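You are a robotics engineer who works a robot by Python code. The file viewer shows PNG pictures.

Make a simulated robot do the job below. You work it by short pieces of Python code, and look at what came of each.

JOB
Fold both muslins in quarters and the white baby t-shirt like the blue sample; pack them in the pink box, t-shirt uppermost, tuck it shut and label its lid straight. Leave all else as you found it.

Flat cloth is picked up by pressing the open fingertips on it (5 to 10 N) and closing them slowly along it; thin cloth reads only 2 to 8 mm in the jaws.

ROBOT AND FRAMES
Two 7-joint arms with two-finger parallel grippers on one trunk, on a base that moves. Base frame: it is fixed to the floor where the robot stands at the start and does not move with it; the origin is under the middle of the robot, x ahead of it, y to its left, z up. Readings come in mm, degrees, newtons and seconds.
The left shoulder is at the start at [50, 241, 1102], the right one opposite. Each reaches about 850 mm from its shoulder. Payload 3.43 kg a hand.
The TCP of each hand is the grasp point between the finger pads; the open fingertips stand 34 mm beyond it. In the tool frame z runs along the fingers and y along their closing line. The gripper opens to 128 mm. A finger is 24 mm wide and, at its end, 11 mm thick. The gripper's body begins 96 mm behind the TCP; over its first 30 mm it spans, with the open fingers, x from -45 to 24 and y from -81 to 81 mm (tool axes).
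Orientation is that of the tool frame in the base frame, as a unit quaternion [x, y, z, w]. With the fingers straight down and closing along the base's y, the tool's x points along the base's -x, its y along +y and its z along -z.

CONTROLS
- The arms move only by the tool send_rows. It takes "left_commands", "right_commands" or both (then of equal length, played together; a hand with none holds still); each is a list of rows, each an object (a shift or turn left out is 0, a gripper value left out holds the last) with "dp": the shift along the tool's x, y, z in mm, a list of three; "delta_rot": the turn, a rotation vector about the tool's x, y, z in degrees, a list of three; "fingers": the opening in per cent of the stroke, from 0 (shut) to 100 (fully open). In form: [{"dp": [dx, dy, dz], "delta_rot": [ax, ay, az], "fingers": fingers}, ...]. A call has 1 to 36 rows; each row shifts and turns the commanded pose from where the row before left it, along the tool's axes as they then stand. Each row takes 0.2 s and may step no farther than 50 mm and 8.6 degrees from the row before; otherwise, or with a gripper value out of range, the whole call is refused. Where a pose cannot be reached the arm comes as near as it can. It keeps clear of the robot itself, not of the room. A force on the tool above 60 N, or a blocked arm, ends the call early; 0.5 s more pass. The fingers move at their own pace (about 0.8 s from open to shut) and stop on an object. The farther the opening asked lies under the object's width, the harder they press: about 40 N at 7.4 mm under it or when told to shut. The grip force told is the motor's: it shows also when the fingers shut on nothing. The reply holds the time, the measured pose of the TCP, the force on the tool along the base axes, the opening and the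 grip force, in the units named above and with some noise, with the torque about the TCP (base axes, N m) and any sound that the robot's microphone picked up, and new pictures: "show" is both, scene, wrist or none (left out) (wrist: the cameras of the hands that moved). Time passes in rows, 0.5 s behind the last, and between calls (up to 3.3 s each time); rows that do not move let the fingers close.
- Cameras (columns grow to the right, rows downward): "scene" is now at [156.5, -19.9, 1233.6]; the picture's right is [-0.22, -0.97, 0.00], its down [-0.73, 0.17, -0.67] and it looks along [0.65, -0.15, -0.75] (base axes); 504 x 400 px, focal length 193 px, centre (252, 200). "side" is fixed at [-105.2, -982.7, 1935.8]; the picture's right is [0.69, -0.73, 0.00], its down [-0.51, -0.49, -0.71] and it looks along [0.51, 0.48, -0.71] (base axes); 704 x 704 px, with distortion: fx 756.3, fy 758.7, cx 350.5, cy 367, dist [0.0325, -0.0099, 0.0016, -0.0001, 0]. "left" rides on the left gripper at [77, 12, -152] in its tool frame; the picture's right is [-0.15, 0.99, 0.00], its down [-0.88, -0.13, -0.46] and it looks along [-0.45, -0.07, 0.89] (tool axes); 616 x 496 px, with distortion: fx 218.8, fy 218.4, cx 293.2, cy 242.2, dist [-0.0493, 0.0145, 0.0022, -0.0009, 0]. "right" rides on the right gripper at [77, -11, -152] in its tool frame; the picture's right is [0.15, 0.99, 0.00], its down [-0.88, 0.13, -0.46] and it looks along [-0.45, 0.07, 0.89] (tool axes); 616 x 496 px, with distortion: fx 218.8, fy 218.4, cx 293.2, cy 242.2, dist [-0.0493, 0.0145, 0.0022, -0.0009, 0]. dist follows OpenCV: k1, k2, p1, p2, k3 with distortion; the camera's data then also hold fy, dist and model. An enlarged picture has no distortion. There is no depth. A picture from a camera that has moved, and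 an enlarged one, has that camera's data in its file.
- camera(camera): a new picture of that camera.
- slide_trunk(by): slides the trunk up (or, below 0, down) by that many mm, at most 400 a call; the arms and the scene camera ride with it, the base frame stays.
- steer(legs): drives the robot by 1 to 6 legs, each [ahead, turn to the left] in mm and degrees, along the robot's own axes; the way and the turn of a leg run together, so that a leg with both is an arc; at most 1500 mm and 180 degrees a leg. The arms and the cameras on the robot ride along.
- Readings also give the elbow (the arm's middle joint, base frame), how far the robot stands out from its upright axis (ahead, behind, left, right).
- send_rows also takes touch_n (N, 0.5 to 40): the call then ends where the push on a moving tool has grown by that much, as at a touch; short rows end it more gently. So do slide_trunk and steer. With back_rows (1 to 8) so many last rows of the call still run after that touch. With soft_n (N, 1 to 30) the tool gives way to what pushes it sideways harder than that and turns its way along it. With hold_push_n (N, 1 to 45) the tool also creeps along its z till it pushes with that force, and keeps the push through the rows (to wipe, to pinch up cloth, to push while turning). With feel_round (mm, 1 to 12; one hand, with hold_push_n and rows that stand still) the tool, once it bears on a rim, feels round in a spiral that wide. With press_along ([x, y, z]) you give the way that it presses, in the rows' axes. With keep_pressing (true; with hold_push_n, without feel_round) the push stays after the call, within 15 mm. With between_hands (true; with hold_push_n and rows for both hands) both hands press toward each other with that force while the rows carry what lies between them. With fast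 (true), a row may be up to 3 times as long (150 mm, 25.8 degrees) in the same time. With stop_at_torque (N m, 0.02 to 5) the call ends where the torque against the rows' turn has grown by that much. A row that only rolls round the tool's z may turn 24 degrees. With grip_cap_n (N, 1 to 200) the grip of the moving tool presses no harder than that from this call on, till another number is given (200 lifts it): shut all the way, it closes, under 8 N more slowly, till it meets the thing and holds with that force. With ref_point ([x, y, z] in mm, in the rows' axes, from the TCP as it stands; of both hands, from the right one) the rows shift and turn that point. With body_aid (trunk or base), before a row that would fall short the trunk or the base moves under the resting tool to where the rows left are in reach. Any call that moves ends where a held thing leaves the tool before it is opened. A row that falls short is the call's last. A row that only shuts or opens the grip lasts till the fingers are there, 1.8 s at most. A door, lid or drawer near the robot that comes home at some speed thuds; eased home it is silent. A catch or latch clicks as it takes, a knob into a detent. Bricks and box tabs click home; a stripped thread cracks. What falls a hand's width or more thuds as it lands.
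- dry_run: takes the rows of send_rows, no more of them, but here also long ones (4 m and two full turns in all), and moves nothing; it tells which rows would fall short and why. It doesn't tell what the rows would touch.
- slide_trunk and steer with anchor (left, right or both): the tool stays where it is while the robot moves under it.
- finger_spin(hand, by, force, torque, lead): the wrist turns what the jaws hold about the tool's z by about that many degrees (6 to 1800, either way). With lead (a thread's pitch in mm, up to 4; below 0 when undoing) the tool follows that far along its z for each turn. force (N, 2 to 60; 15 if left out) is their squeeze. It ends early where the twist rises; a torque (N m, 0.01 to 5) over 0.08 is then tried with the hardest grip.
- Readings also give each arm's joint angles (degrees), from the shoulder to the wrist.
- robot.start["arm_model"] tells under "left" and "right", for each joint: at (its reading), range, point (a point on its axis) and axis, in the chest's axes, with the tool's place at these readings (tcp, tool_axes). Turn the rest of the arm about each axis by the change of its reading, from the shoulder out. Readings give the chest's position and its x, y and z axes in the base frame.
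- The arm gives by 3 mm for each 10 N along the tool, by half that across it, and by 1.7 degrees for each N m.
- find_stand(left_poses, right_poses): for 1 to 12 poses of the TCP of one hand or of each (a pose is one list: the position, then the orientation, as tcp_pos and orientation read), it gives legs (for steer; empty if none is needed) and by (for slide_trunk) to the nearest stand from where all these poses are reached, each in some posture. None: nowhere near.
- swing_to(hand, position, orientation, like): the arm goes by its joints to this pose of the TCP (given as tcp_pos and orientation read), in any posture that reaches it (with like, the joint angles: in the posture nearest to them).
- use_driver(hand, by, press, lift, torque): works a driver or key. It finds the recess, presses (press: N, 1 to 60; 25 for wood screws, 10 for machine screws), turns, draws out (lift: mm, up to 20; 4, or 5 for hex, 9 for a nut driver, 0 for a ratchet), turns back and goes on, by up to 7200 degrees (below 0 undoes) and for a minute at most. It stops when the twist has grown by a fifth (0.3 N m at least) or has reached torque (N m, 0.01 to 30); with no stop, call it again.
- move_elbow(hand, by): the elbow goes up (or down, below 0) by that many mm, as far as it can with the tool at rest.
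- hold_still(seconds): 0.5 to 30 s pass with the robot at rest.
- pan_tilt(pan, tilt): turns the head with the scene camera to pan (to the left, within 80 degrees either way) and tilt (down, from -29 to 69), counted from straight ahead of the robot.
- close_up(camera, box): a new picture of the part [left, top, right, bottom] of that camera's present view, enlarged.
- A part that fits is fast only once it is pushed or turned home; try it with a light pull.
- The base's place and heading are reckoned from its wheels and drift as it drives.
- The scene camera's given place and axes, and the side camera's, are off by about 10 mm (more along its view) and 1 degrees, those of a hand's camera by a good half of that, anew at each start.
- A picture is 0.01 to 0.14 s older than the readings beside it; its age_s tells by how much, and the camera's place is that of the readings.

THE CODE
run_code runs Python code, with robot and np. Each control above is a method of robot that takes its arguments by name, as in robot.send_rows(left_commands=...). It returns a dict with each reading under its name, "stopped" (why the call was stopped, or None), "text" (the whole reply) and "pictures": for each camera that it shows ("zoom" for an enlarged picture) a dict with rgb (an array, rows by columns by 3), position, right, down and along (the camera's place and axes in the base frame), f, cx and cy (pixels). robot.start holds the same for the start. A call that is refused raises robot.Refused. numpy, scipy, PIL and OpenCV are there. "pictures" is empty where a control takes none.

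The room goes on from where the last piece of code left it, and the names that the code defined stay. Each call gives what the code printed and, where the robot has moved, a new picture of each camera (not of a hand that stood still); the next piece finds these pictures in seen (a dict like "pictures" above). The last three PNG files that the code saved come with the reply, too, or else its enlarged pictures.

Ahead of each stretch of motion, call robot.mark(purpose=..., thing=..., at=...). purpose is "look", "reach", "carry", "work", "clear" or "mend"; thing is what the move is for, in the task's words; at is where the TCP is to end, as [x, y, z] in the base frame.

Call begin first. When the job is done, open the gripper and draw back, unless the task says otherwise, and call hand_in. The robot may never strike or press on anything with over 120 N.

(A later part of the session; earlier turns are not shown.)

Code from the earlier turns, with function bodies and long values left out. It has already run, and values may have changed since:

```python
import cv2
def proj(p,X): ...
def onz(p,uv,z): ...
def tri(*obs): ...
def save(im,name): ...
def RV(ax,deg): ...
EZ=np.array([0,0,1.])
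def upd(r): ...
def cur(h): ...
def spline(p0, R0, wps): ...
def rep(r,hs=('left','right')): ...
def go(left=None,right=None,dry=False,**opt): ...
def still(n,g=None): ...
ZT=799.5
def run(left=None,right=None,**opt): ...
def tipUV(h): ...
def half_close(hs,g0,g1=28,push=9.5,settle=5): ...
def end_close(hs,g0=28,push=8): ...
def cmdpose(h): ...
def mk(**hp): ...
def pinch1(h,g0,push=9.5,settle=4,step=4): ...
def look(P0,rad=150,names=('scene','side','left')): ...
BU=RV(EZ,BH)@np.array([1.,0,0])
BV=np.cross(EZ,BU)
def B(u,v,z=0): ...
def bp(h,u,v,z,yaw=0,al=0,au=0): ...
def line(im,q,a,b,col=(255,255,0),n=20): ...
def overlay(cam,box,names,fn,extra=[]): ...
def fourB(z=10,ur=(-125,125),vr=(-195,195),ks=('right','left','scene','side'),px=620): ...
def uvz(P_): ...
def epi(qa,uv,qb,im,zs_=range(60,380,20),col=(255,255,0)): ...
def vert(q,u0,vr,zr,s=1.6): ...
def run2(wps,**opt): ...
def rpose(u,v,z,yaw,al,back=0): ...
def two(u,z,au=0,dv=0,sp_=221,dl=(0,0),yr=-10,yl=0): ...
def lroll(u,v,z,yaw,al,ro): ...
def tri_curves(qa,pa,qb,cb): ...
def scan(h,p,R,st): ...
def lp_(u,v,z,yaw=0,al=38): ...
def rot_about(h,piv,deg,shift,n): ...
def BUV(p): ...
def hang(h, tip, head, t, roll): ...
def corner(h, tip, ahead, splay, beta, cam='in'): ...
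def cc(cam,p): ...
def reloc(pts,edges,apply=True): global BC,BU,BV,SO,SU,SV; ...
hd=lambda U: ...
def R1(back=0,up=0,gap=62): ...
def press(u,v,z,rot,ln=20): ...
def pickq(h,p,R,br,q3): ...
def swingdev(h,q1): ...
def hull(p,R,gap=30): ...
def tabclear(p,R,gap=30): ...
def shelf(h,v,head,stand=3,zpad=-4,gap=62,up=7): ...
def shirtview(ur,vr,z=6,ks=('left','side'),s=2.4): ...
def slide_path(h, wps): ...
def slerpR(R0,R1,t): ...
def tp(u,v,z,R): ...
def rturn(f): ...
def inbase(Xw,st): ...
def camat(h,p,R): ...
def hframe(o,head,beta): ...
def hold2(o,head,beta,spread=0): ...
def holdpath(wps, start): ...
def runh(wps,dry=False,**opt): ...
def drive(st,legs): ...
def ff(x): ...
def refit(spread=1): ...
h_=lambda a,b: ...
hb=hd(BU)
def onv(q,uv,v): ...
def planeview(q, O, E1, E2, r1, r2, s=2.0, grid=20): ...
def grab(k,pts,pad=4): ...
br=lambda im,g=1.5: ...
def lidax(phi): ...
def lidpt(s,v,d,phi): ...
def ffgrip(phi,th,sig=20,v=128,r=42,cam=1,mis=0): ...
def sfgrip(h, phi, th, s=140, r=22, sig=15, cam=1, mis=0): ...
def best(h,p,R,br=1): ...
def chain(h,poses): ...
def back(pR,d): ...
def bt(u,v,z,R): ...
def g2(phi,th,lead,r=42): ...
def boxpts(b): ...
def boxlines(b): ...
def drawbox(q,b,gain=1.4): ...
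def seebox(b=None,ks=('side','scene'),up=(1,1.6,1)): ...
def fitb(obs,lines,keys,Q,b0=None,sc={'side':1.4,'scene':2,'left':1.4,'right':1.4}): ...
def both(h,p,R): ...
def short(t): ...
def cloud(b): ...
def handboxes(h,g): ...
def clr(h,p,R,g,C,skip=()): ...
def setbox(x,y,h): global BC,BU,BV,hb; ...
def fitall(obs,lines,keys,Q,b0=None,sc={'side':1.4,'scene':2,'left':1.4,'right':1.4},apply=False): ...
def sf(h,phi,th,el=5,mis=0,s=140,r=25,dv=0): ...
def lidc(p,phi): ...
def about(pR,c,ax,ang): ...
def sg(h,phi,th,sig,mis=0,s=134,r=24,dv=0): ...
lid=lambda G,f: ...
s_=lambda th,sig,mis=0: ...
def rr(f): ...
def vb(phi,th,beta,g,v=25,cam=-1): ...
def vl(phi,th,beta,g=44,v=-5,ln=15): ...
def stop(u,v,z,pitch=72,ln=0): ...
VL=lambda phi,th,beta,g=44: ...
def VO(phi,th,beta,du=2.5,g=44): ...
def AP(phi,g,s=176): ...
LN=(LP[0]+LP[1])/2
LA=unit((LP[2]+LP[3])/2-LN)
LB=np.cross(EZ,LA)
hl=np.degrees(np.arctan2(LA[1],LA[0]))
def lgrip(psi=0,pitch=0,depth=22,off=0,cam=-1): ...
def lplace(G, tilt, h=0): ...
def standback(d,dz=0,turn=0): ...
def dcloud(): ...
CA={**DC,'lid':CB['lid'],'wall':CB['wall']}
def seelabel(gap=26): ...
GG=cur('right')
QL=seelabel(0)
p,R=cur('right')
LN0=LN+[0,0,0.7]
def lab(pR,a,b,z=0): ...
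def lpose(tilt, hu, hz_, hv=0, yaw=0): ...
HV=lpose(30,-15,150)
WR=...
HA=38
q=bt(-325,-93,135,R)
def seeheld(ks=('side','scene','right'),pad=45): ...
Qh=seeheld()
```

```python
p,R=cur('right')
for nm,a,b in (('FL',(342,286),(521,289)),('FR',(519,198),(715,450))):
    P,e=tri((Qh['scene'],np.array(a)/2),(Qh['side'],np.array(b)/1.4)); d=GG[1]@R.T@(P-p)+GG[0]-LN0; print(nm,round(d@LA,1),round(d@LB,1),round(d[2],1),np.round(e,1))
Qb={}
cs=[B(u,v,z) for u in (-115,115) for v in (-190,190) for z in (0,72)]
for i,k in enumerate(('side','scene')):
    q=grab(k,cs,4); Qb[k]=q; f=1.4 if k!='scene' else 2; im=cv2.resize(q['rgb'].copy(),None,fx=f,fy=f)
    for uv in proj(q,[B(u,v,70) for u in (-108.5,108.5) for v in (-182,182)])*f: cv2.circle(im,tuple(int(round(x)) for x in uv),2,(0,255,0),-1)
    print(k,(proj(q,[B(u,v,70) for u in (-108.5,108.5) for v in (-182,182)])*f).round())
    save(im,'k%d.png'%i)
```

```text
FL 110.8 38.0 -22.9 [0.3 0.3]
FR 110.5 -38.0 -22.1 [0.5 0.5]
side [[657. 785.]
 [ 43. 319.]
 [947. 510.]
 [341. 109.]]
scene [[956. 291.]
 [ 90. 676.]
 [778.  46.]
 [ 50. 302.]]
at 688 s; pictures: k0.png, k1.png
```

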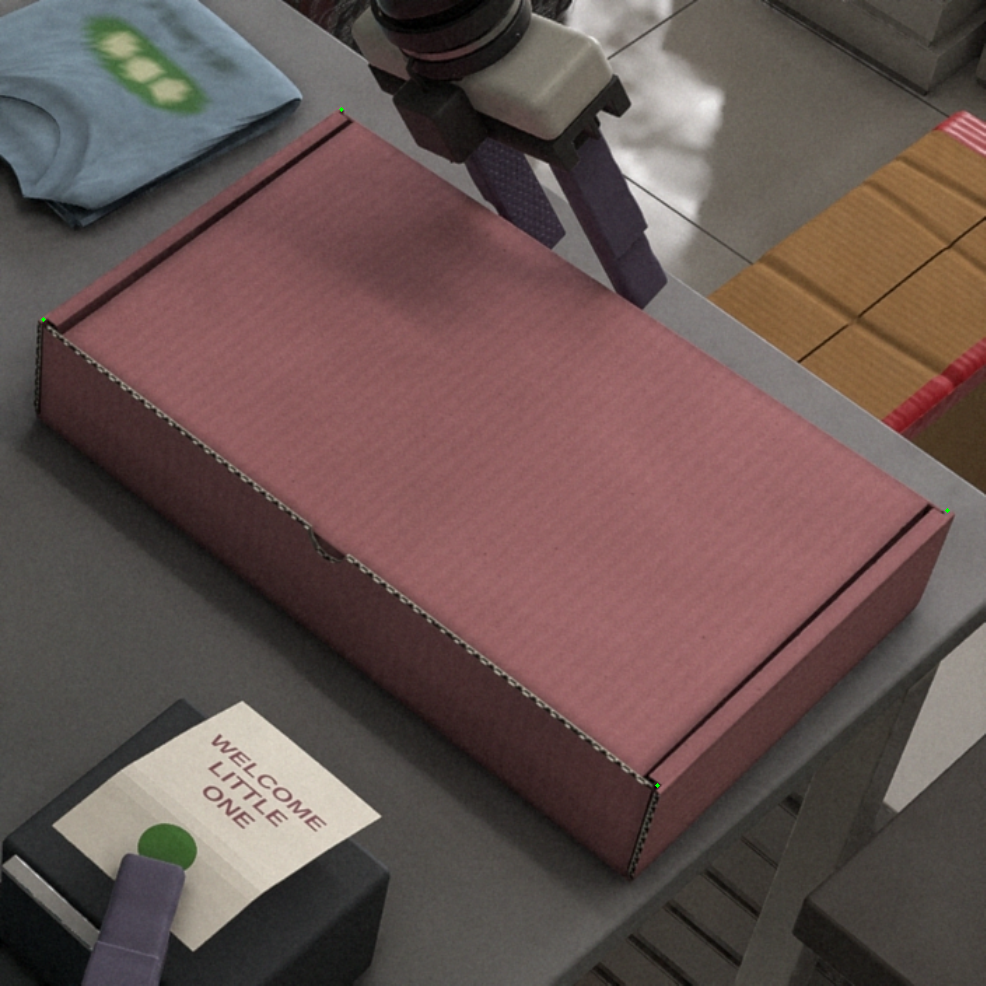

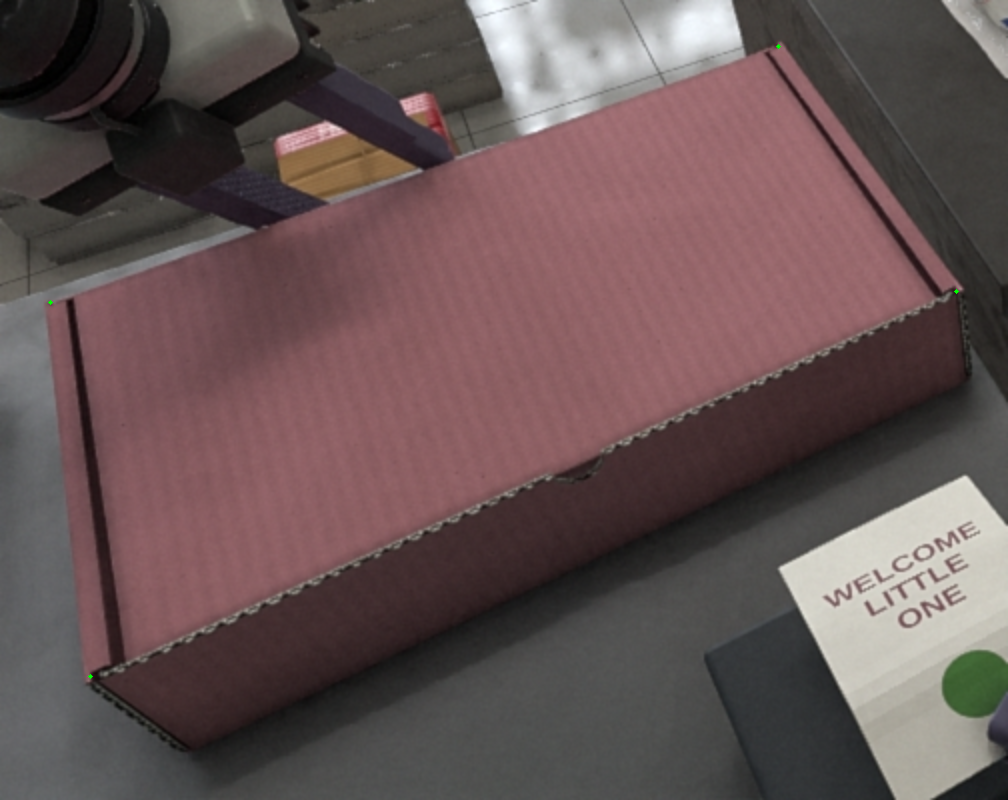

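```python
def arc(al,tilt,h=0,du=0,dv=0,yaw=0,zl=70): return lpose(tilt,57+du-76*np.cos(np.radians(al)),zl+76*np.sin(np.radians(al))+h,dv,yaw)
HV=arc(36,22,13); pL,RL=cur('left')
WR=[(3,*bt(-240,-84,162,slerpR(R,HV[1],0.15)),None),(4,*bt(-110,-34,176,slerpR(R,HV[1],0.75)),None),(4,*HV,None)]
LW=bt(62,82,128,RL)
WL=[(4,*back((pL,RL),66),0),(4,*LW,0),(3,*LW,0)]
print([clr('right',p_,R_,0,CA)[0] for p_,R_,g in spline(p,R,WR)]); print([clr('left',p_,R_,60 if k<5 else 0,CA)[0] for k,(p_,R_,g) in enumerate(spline(pL,RL,WL))])
print([(a,t,clr('right',*arc(a,t),0,CA)[:2]) for a,t in ((36,22),(24,27),(12,33),(1,40))])
robot.mark(purpose='carry',thing='label',at=arc(1,40)[0].tolist())
r=run(left=WL,right=WR)
Qh=seeheld(pad=70)
```

```text
[(50.0, 'f+b', 'bar'), (54.2, 'body', 'bar'), (30.8, 'body', 'bar'), (26.3, 'body', 'bar'), (37.2, 'body', 'disp'), (45.9, 'body', 'disp'), (52.7, 'body', 'disp'), (55.2, 'body', 'disp'), (56.9, 'body', 'disp'), (55.0, 'body', 'disp'), (49.6, 'body', 'wall')]
[(10.7, 'f+', 'wall'), (12.4, 'f-', 'wall'), (11.0, 'f-', 'wall'), (13.4, 'f-', 'lid'), (21.6, 'f-', 'lid'), (40.0, 'f-', 'lid'), (46.4, 'f-', 'lid'), (48.9, 'f-', 'lid'), (48.9, 'f-', 'lid'), (48.9, 'f-', 'lid'), (48.9, 'f-', 'lid')]
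[(36, 22, [(37.9, 'body', 'disp'), (39.4, 'f+', 'lid')]), (24, 27, [(27.6, 'f+', 'lid'), (36.8, 'f+b', 'lid')]), (12, 33, [(14.8, 'f+', 'lid'), (24.7, 'f-', 'lid')]), (1, 40, [(3.5, 'f+', 'lid'), (12.1, 'f-', 'lid')])]
t 690.5 stopped: None
  left tcp [ 779.1 -454.5  957.6] tip [ 789.6 -467.   927.8] F [-0.1 -1.9 -1.4] gap 20.7 grip 0.0 q [  82.   50.  -83.   84.   82.  -62. -132.] elb [ 521. -132. 1164.]
  right tcp [ 667.7 -563.1  947.5] tip [ 696.1 -547.7  936.8] F [-0.5 -0.6 -1. ] gap 0.2 grip 21.9 q [ 58.  20. -81.  94.  12. -27. -27.] elb [ 263. -886. 1036.]
  | left joints allow a turn about the tool's z of: [40.0, -300.0]
  | right joints allow a turn about the tool's z of: [160.0, -250.0]
  | stops so far: 1
at 691 s; pictures: scene, right, left, side, k0.png, k1.png, k2.png
```

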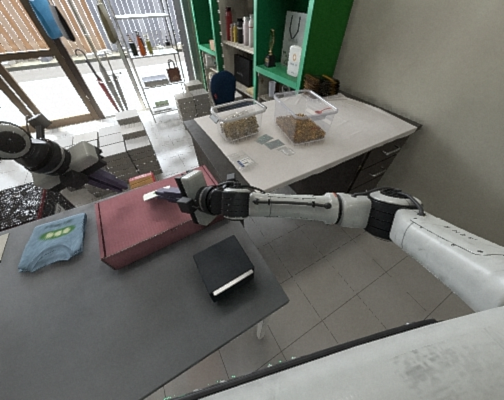

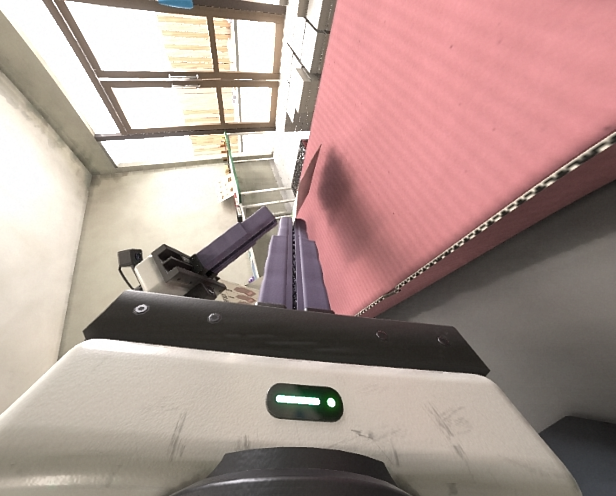

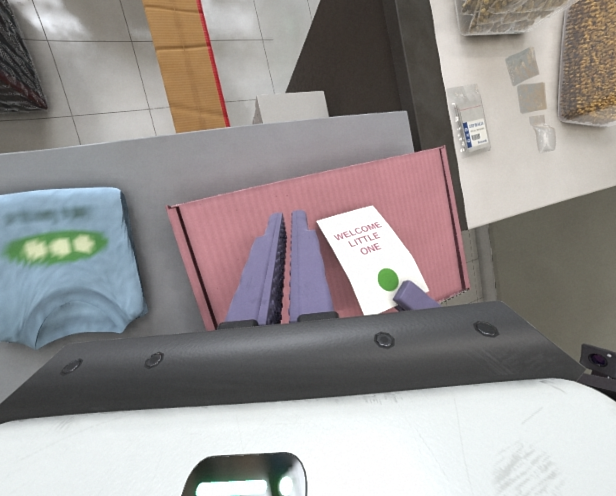

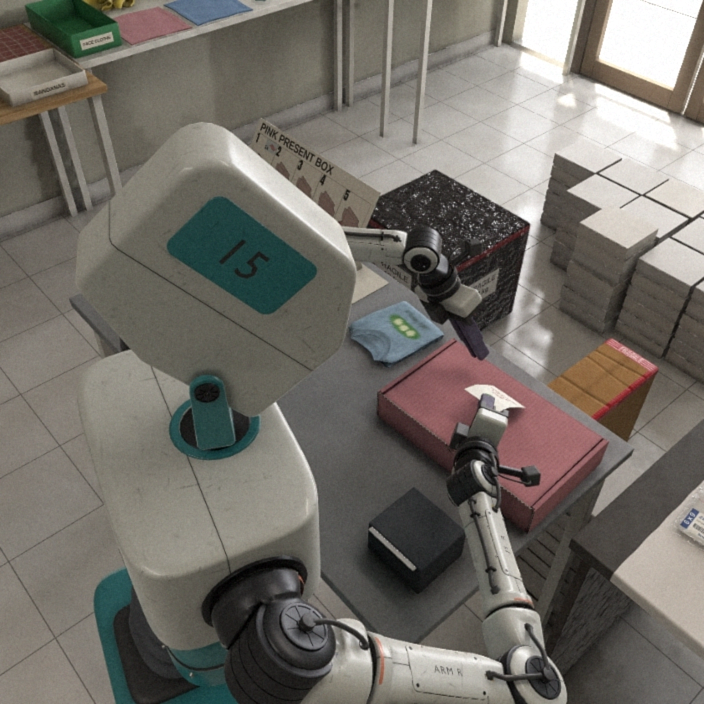

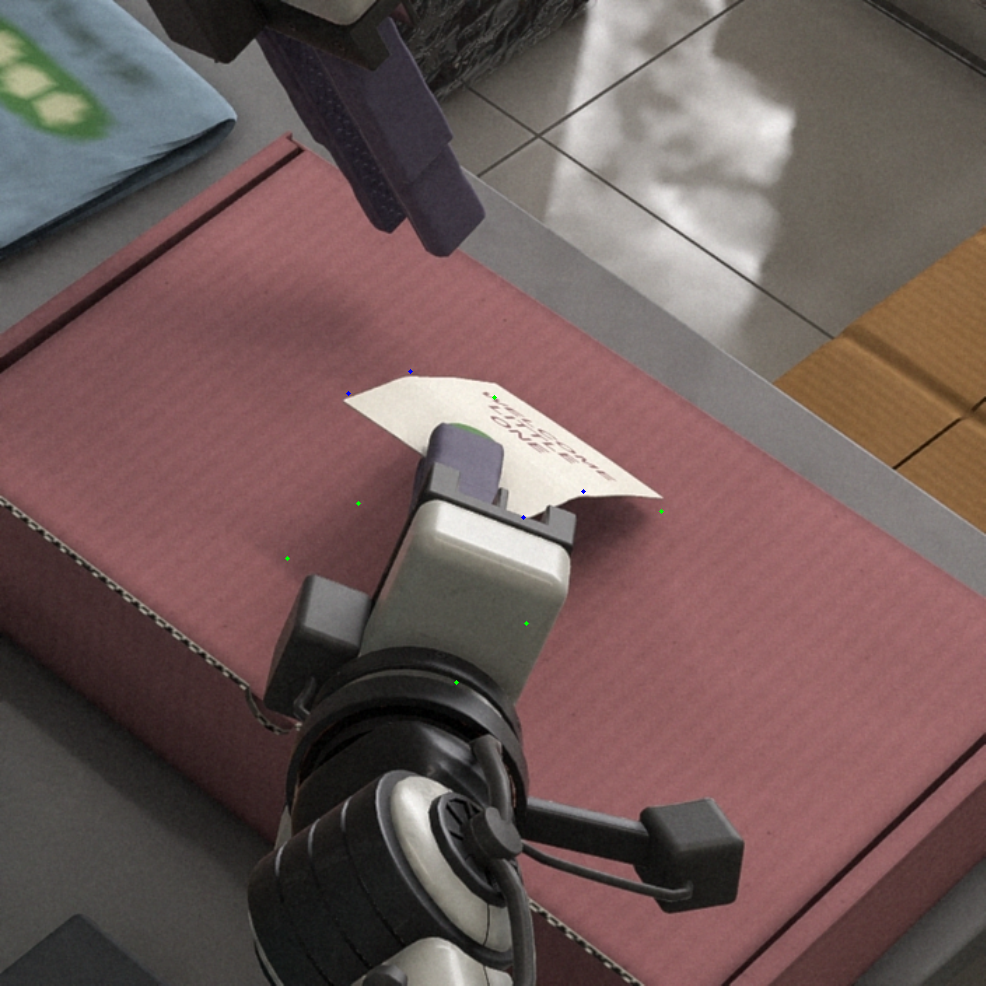

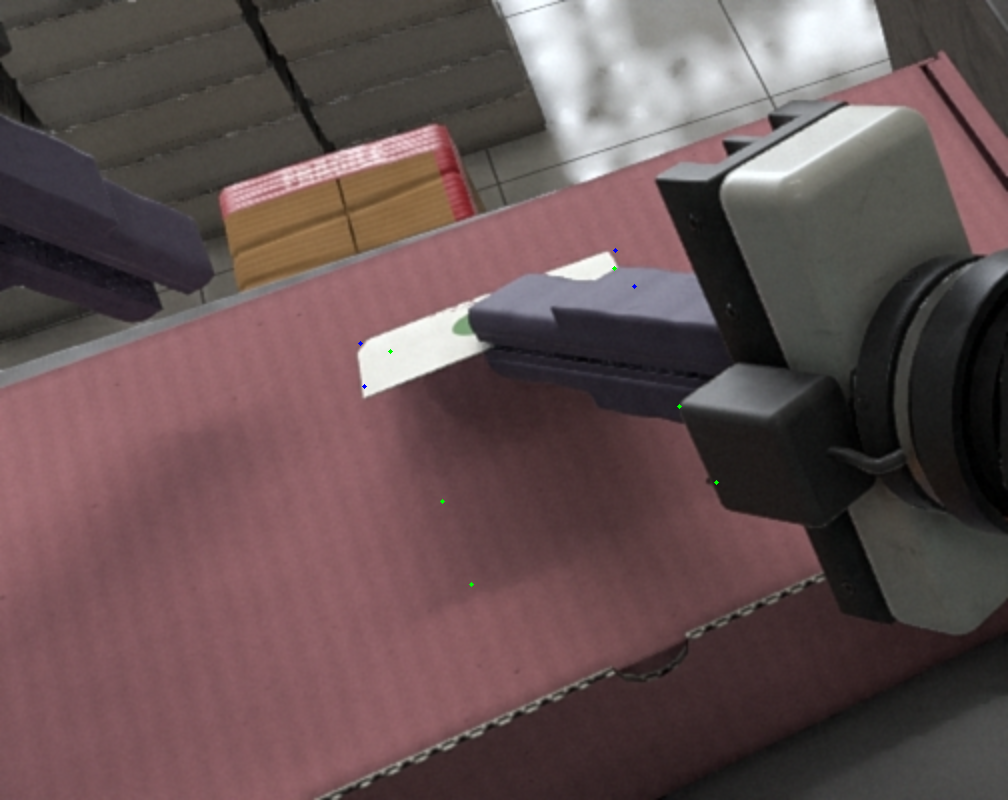

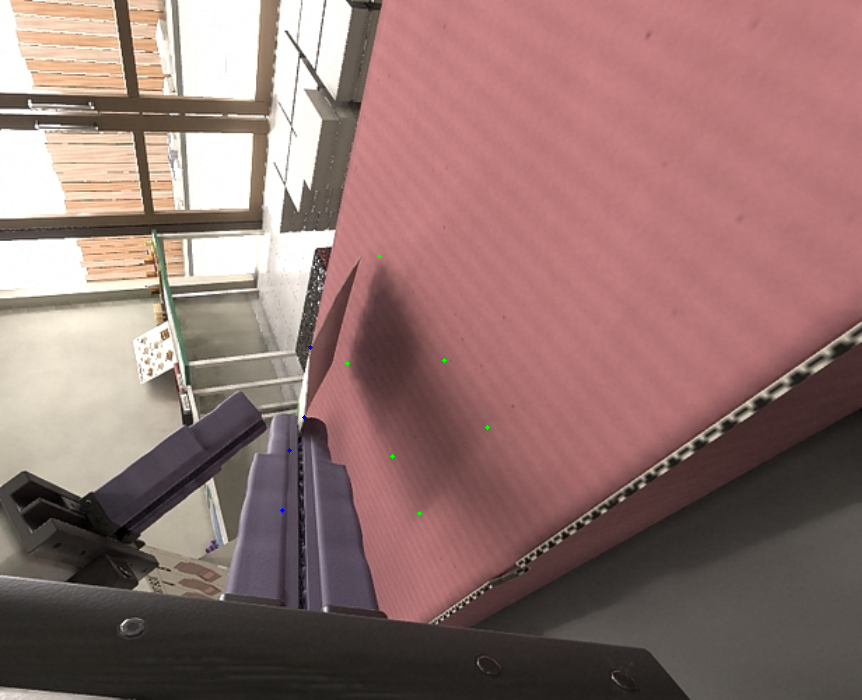

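```python
ql=grab('left',[B(u,v,70) for u in (-70,112) for v in (-70,70)],6); qf=cc('left',robot.camera(camera='left')['pictures']['left'])
save(cv2.resize(ql['rgb'],None,fx=1.4,fy=1.4),'k0.png')
save(planeview(qf,B(0,0,70),-BV,BU,(-200,200),(-120,130),2.4),'k1.png')
save(planeview(qf,B(0,0,82),-BV,BU,(-100,100),(-60,130),4),'k2.png')
for uv in ((495,383),(663,498)): print(BUV(onz(Qh['side'],np.array(uv)/1.4,ZT+82)))
```

```text
[52.5 36.  82. ]
[ 52.2 -39.8  82. ]
at 691 s; pictures: k0.png, k1.png, k2.png
```

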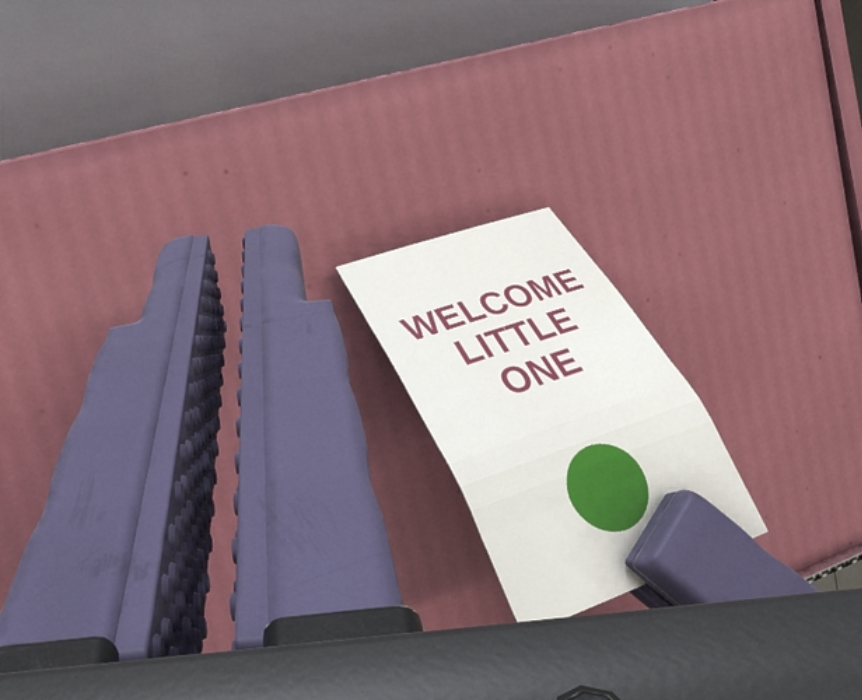

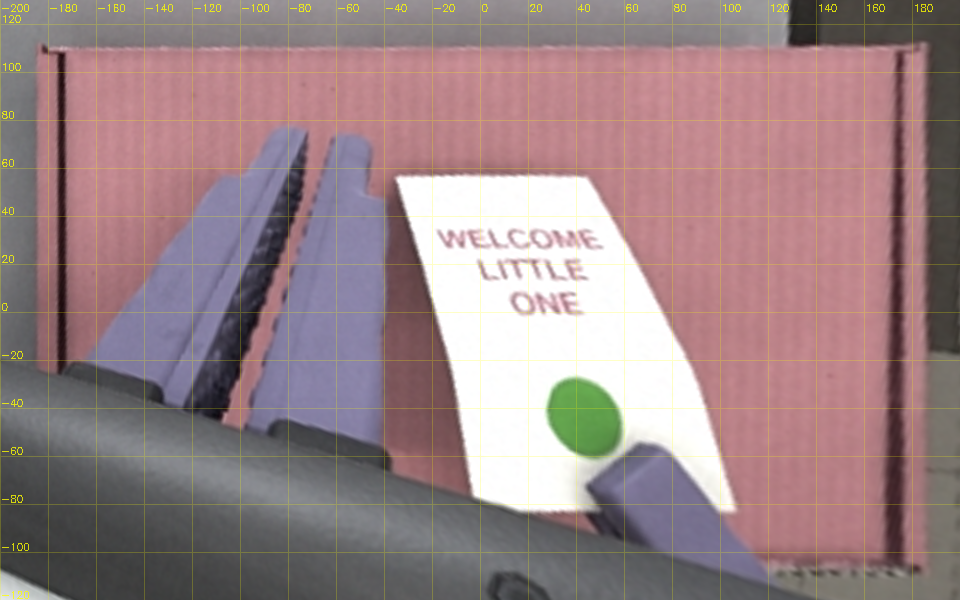

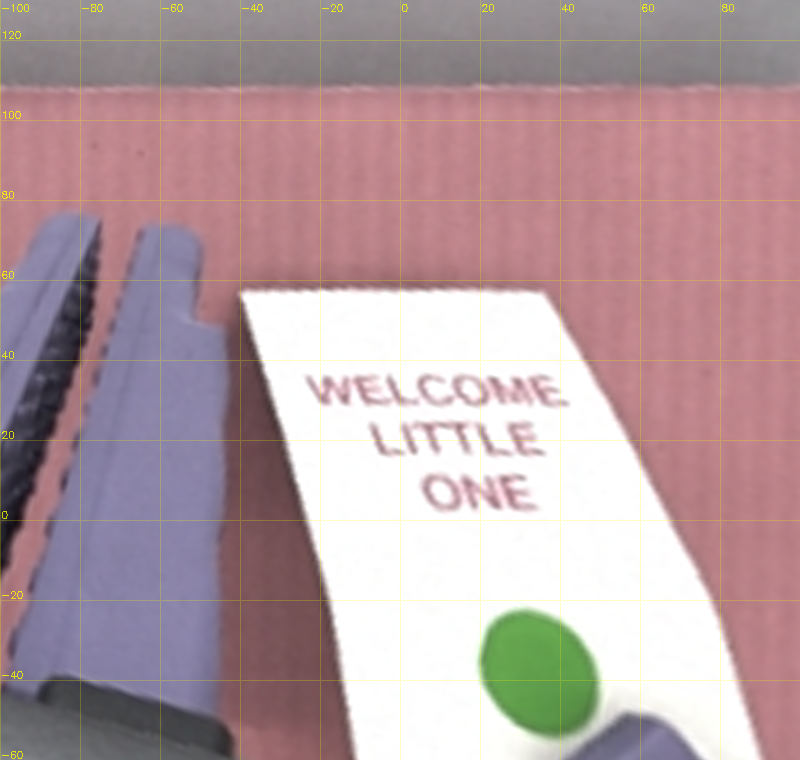

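```python
W=[(2,*arc(36,22,1),None),(2,*arc(24,27,1),None),(2,*arc(12,33,1),None),(3,*arc(1,40,1),None)]
robot.mark(purpose='carry',thing='label',at=W[-1][1].tolist())
r=run(right=W)
Qh=seeheld(('side','right'),pad=70)
qf=cc('left',robot.camera(camera='left')['pictures']['left']); save(planeview(qf,B(0,0,70),-BV,BU,(-200,200),(-120,130),2.4),'k2.png')
```

```text
t 693.6 stopped: None
  right tcp [ 661.9 -562.2  905.6] tip [ 685.4 -546.4  886.8] F [ 1.1  0.7 -0.9] gap 0.2 grip 21.3 q [ 71.  18. -93.  88.  42. -28. -32.] elb [ 295. -887. 1090.]
  | right joints allow a turn about the tool's z of: [220.0, -270.0]
  | stops so far: 1
at 694 s; pictures: scene, right, left, side, k0.png, k1.png, k2.png
```

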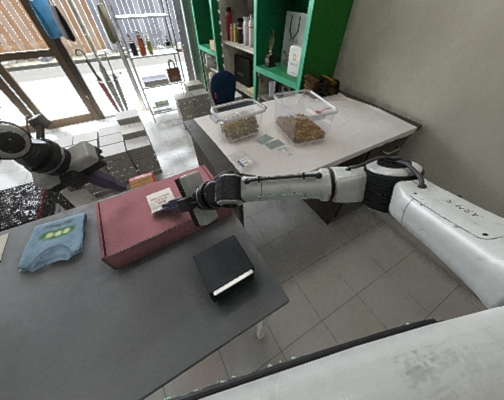

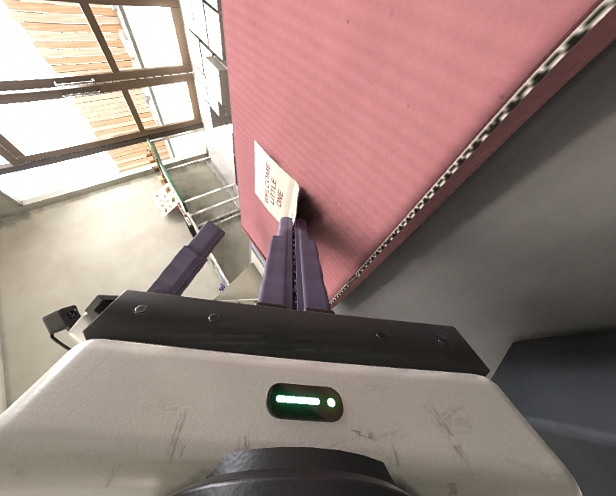

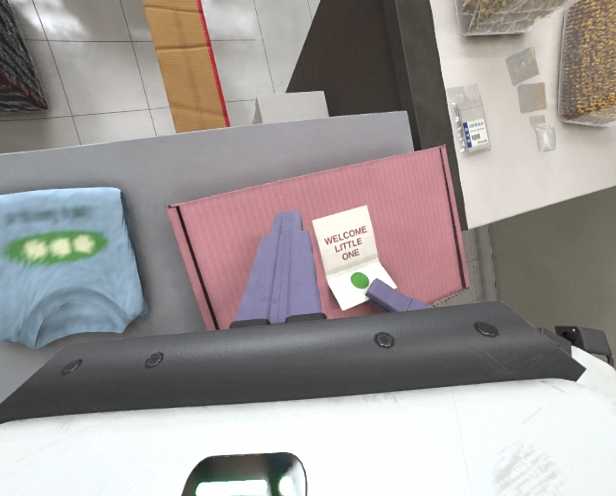

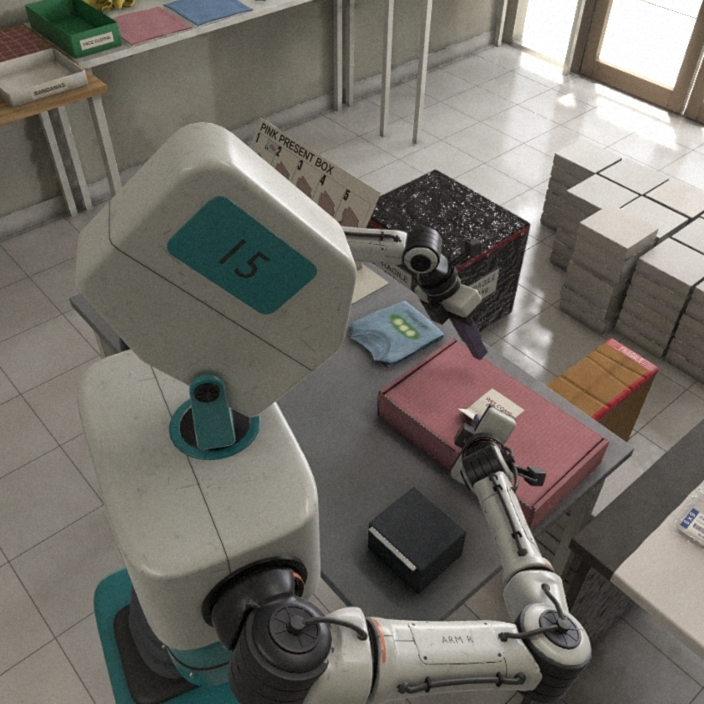

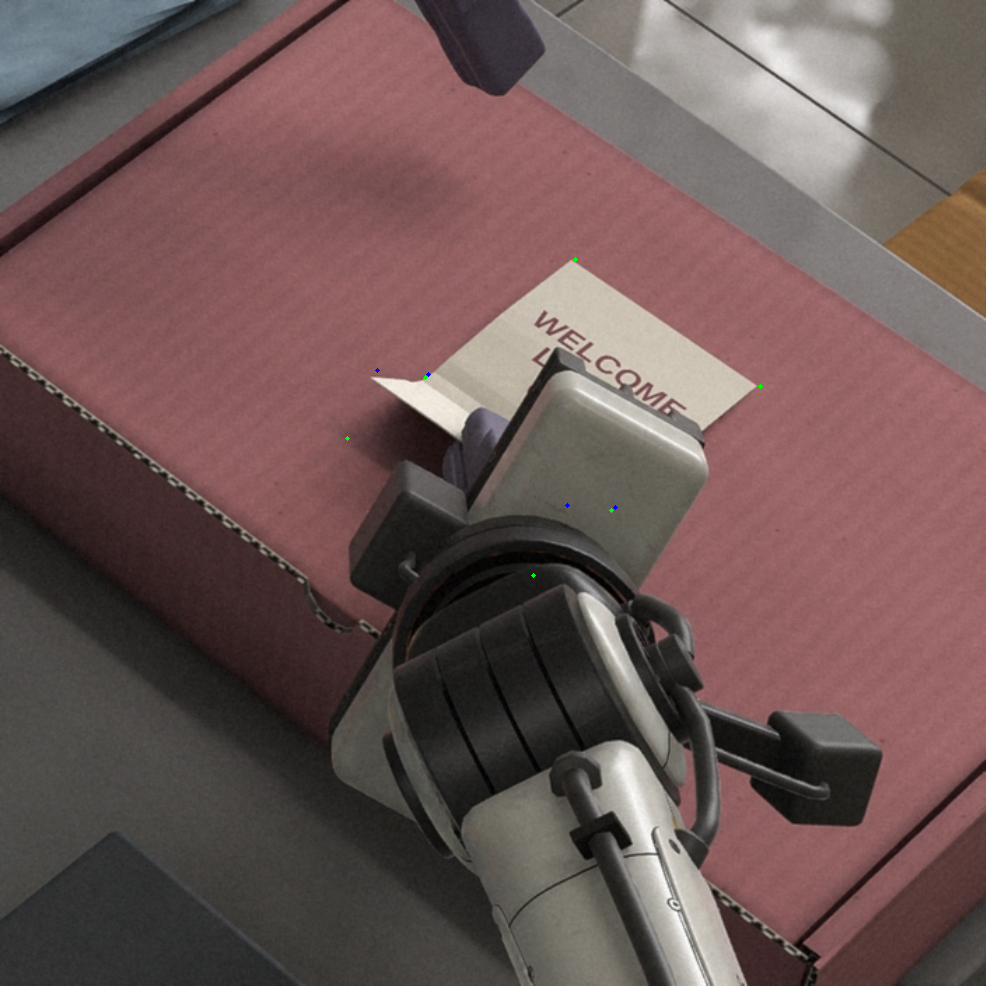

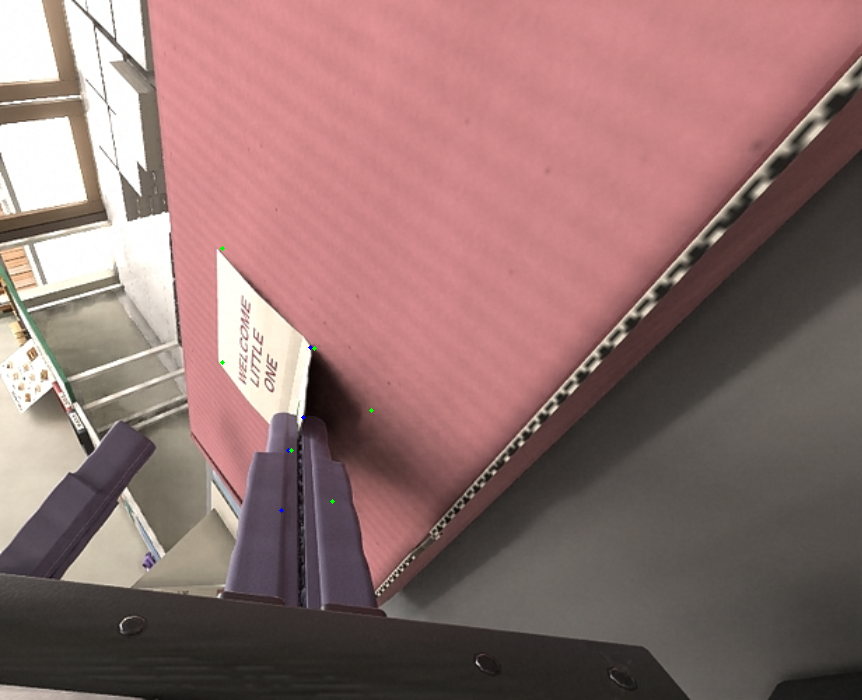

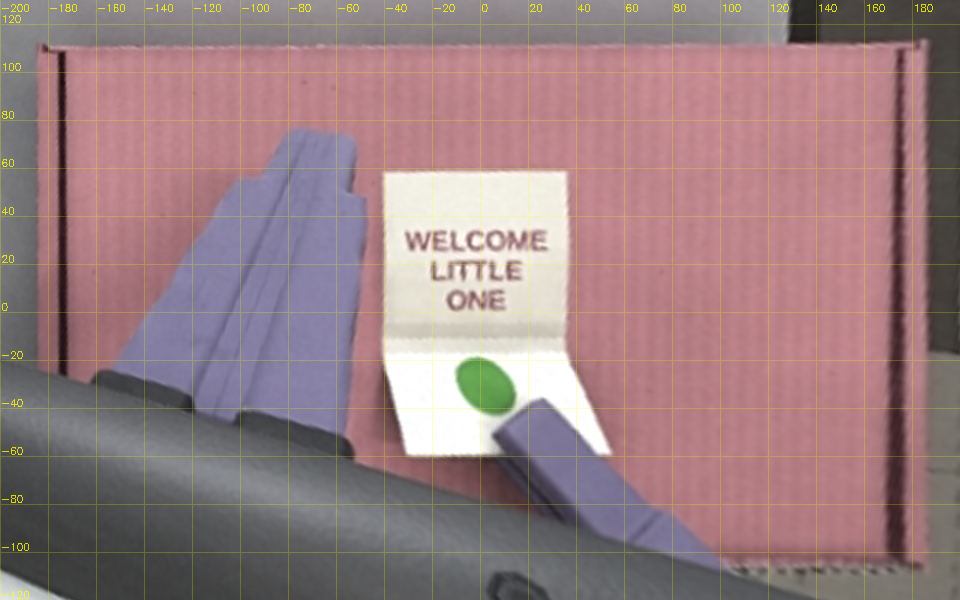

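```python
PS=lambda u,z,v=1: stop(u,v,z,84,6)
q=PS(38,76); pL,RL=cur('left')
WL=[(3,*bt(44,20,100,slerpR(RL,q[1],0.85)),None),(2,*q,None)]
pR,RR=cur('right'); RH={'rh':np.vstack([pR+np.array(np.meshgrid(*[np.linspace(a,b,6) for a,b in zip(lo,hi)])).reshape(3,-1).T@RR.T for lo,hi in handboxes('right',0).values()])}
print([clr('left',p_,R_,0,RH)[0] for p_,R_,g in spline(pL,RL,WL)],best('left',*q),best('left',*PS(-38,76)))
robot.mark(purpose='reach',thing='label',at=q[0].tolist())
r=run(left=WL)
if r:
    robot.mark(purpose='work',thing='label',at=PS(38,71)[0].tolist())
    p,R=cur('left'); r=upd(robot.send_rows(left_commands=still(5),hold_push_n=8,press_along=(R.T@[0,0,-1]).tolist(),keep_pressing=True)); rep(r)
    p,R=cur('left'); print(BUV(p+34*R[:,2]))
    Qh=seeheld(('side','right','left'),pad=70)
```

```text
[(75.7, 'body', 'rh'), (64.1, 'body', 'rh'), (58.4, 'body', 'rh'), (51.3, 'body', 'rh'), (46.8, 'body', 'rh')] m42 [90, 22, -101, 55, 96, -72, -129] m43 [92, 30, -102, 81, 90, -71, -111]
t 695.1 stopped: None
  left tcp [ 756.9 -541.9  908.3] tip [ 760.  -545.7  874.6] F [-0.6 -1.5  0. ] gap 0.0 grip 0.2 q [  84.   22.  -88.   55.   85.  -78. -129.] elb [ 549. -281. 1162.]
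  | left joints allow a turn about the tool's z of: [40.0, -300.0]
  | stops so far: 1
t 696.2 stopped: None
  left tcp [ 756.6 -541.7  904.9] tip [ 759.8 -545.6  871.3] F [-0.2 -1.6  8.7] gap 0.0 grip 0.1 q [  84.   22.  -88.   55.   85.  -78. -129.] elb [ 549. -280. 1160.]
  right tcp [ 661.5 -561.9  905.7] tip [ 685.1 -546.1  887. ] F [ 1.6  0.2 -1.9] gap 0.2 grip 22.0 q [ 70.  18. -93.  88.  42. -29. -31.] elb [ 295. -886. 1090.]
  | left joints allow a turn about the tool's z of: [40.0, -300.0]
  | stops so far: 1
[37.3  1.  71.8]
at 696 s; pictures: scene, left, side, k0.png, k1.png, k2.png
```

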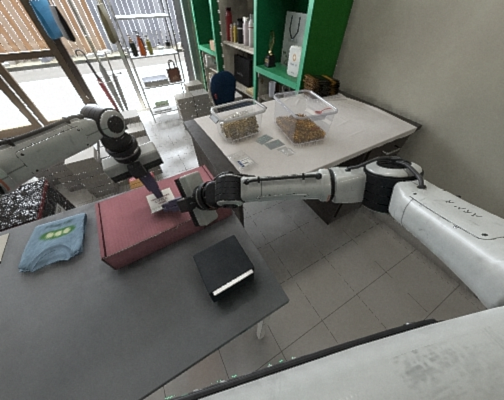

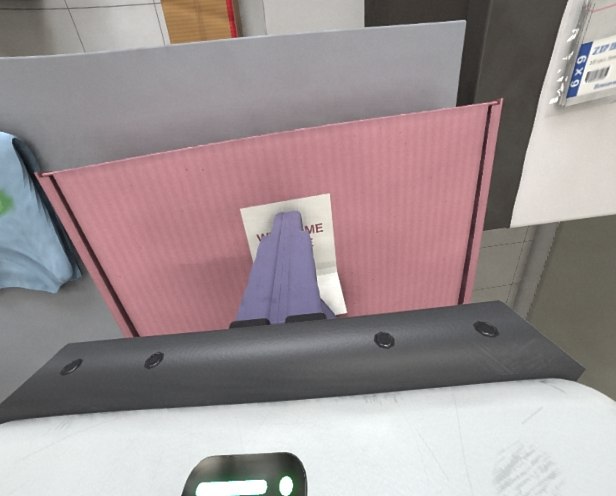

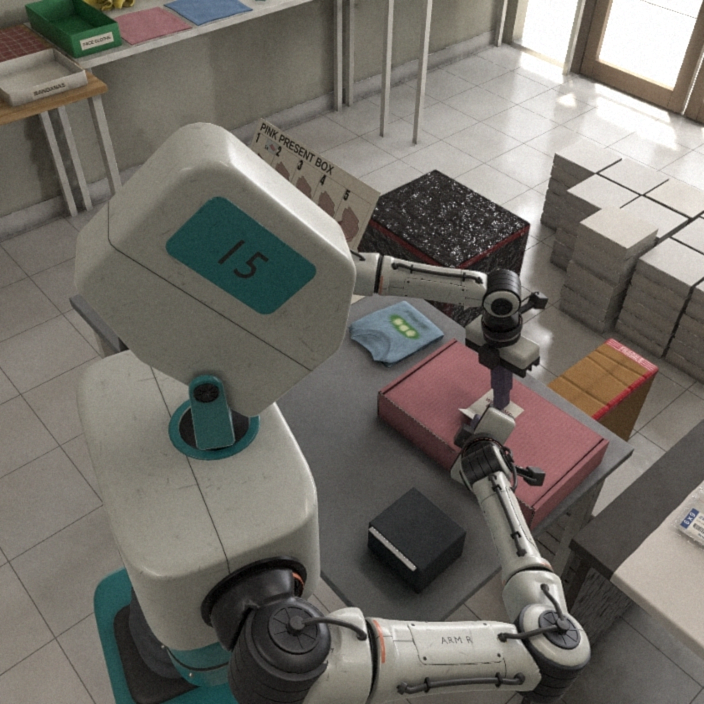

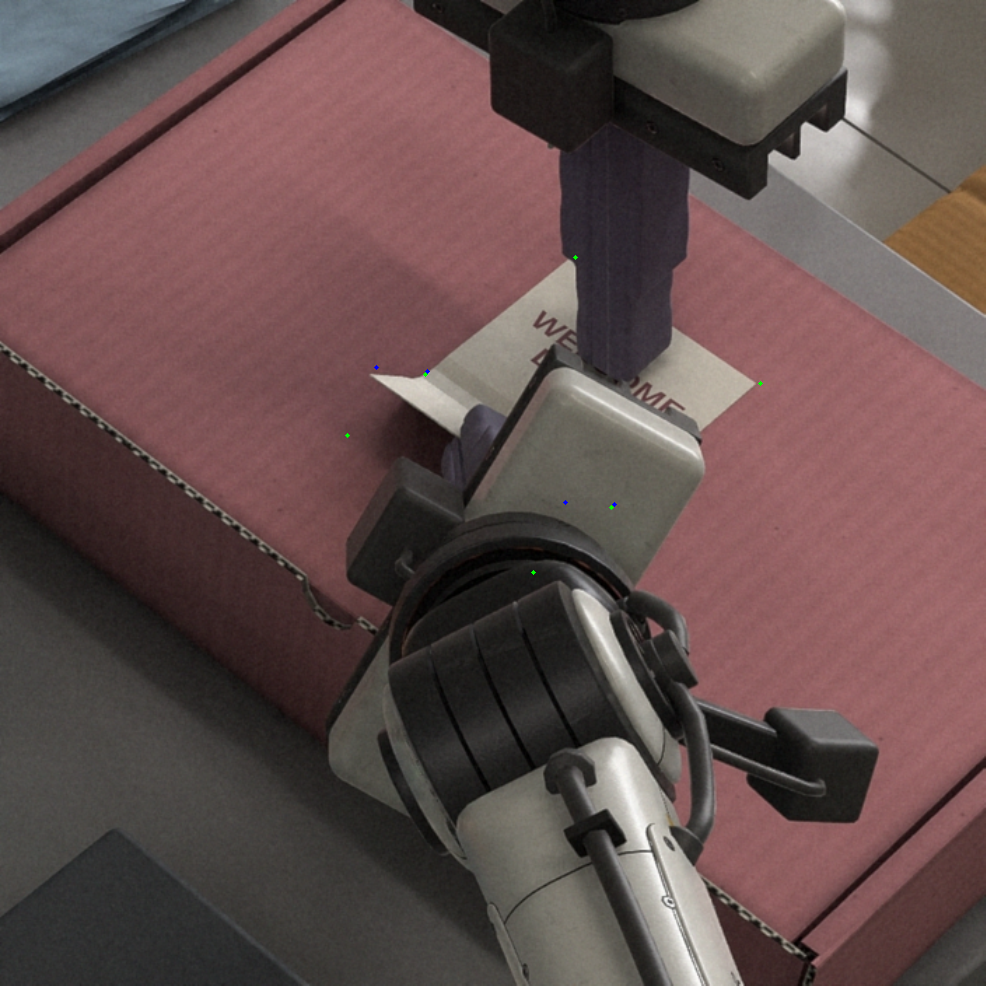

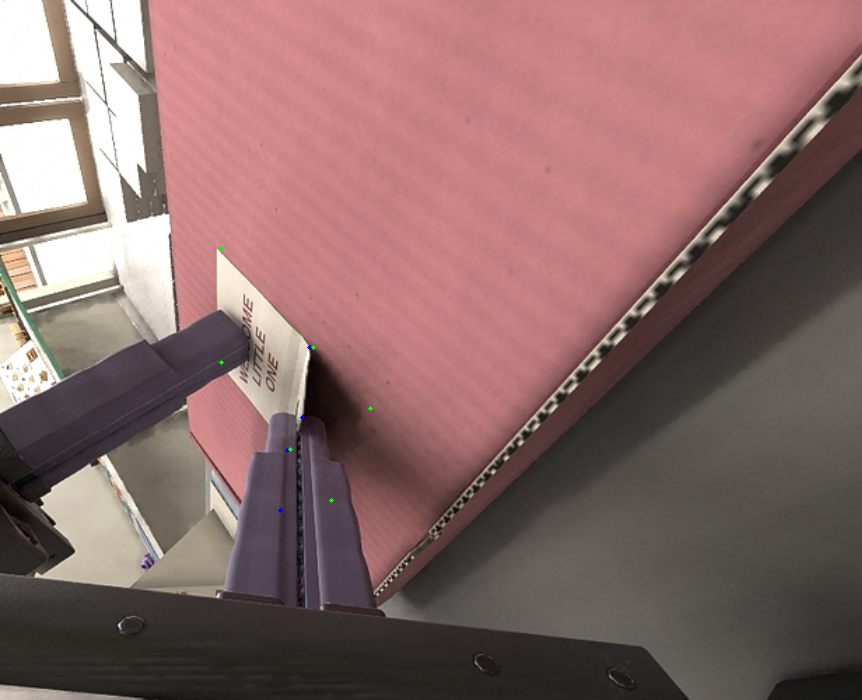

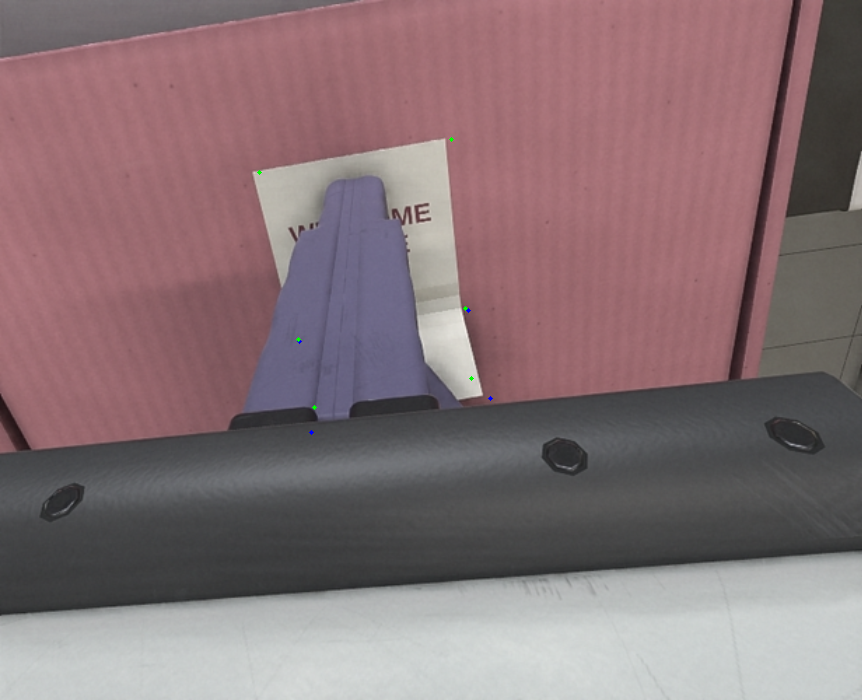

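```python
pR,RR=cur('right'); up=np.array([0,0,2.])
WR=[(2,pR+up,RR,10),(2,pR+up-38*RR[:,2],RR,10),(2,pR+[0,0,10]-90*RR[:,2],RR,40),(3,*bt(-165,-150,205,RR),128)]
print([clr('right',p_,R_,g,CA)[0] for p_,R_,g in spline(pR,RR,WR)])
robot.mark(purpose='clear',thing='label',at=WR[-1][1].tolist())
r=run(right=WR); rep(r,['left'])
def seelid(ks=('side','scene','left')):
    Qs={}; pts=[B(u,v,70) for u in (-115,115) for v in (-90,90)]
    for i,k in enumerate(ks):
        q=grab(k,pts,4); Qs[k]=q; f=1.4 if k!='scene' else 2; save(cv2.resize(q['rgb'],None,fx=f,fy=f),'k%d.png'%i)
    return Qs
Qs=seelid(('side','scene','right'))
```

```text
[(1.6, 'f+', 'lid'), (2.3, 'f+', 'lid'), (9.3, 'f+', 'lid'), (22.5, 'f+', 'lid'), (27.9, 'f+', 'lid'), (48.0, 'f+', 'lid'), (54.1, 'f+b', 'disp'), (63.2, 'f+', 'disp'), (74.7, 'f+', 'disp')]
TOO LONG {'right_commands': (np.float64(52.7), np.float64(0.0), 9)}
Traceback (most recent call last):
  File "code308", line 5, in <module>
    r=run(right=WR); rep(r,['left'])
                     ~~~^^^^^^^^^^^^
  File "code15", line 39, in rep
    print('t',r.get('t'),'stopped:',r.get('stopped'))
              ^^^^^
AttributeError: 'NoneType' object has no attribute 'get'
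at 696 s; pictures: none, as the robot has not moved
```

```python
WR=[(2,pR+up,RR,10),(2,pR+up-38*RR[:,2],RR,10),(2,pR+[0,0,10]-90*RR[:,2],RR,40),(4,*bt(-165,-150,205,RR),128)]
robot.mark(purpose='clear',thing='label',at=WR[-1][1].tolist())
r=run(right=WR)
def seelid(ks=('side','scene','left')):
    Qs={}; pts=[B(u,v,70) for u in (-115,115) for v in (-90,90)]
    for i,k in enumerate(ks):
        q=grab(k,pts,4); Qs[k]=q; f=1.4 if k!='scene' else 2; save(cv2.resize(q['rgb'],None,fx=f,fy=f),'k%d.png'%i)
    return Qs
Qs=seelid(('side','scene','right'))
```

```text
t 700.0 stopped: None
  right tcp [ 524.8 -698.5 1023.4] tip [ 548.5 -682.9 1004.7] F [ 0.5 -0.5 -0.7] gap 128.1 grip 0.0 q [ 86.  57. -93. 125.  64. -32. -42.] elb [  140. -1010.  1176.]
  | right joints allow a turn about the tool's z of: [270.0, -230.0]
  | stops so far: 1
at 700 s; pictures: scene, right, side, k0.png, k1.png, k2.png
```

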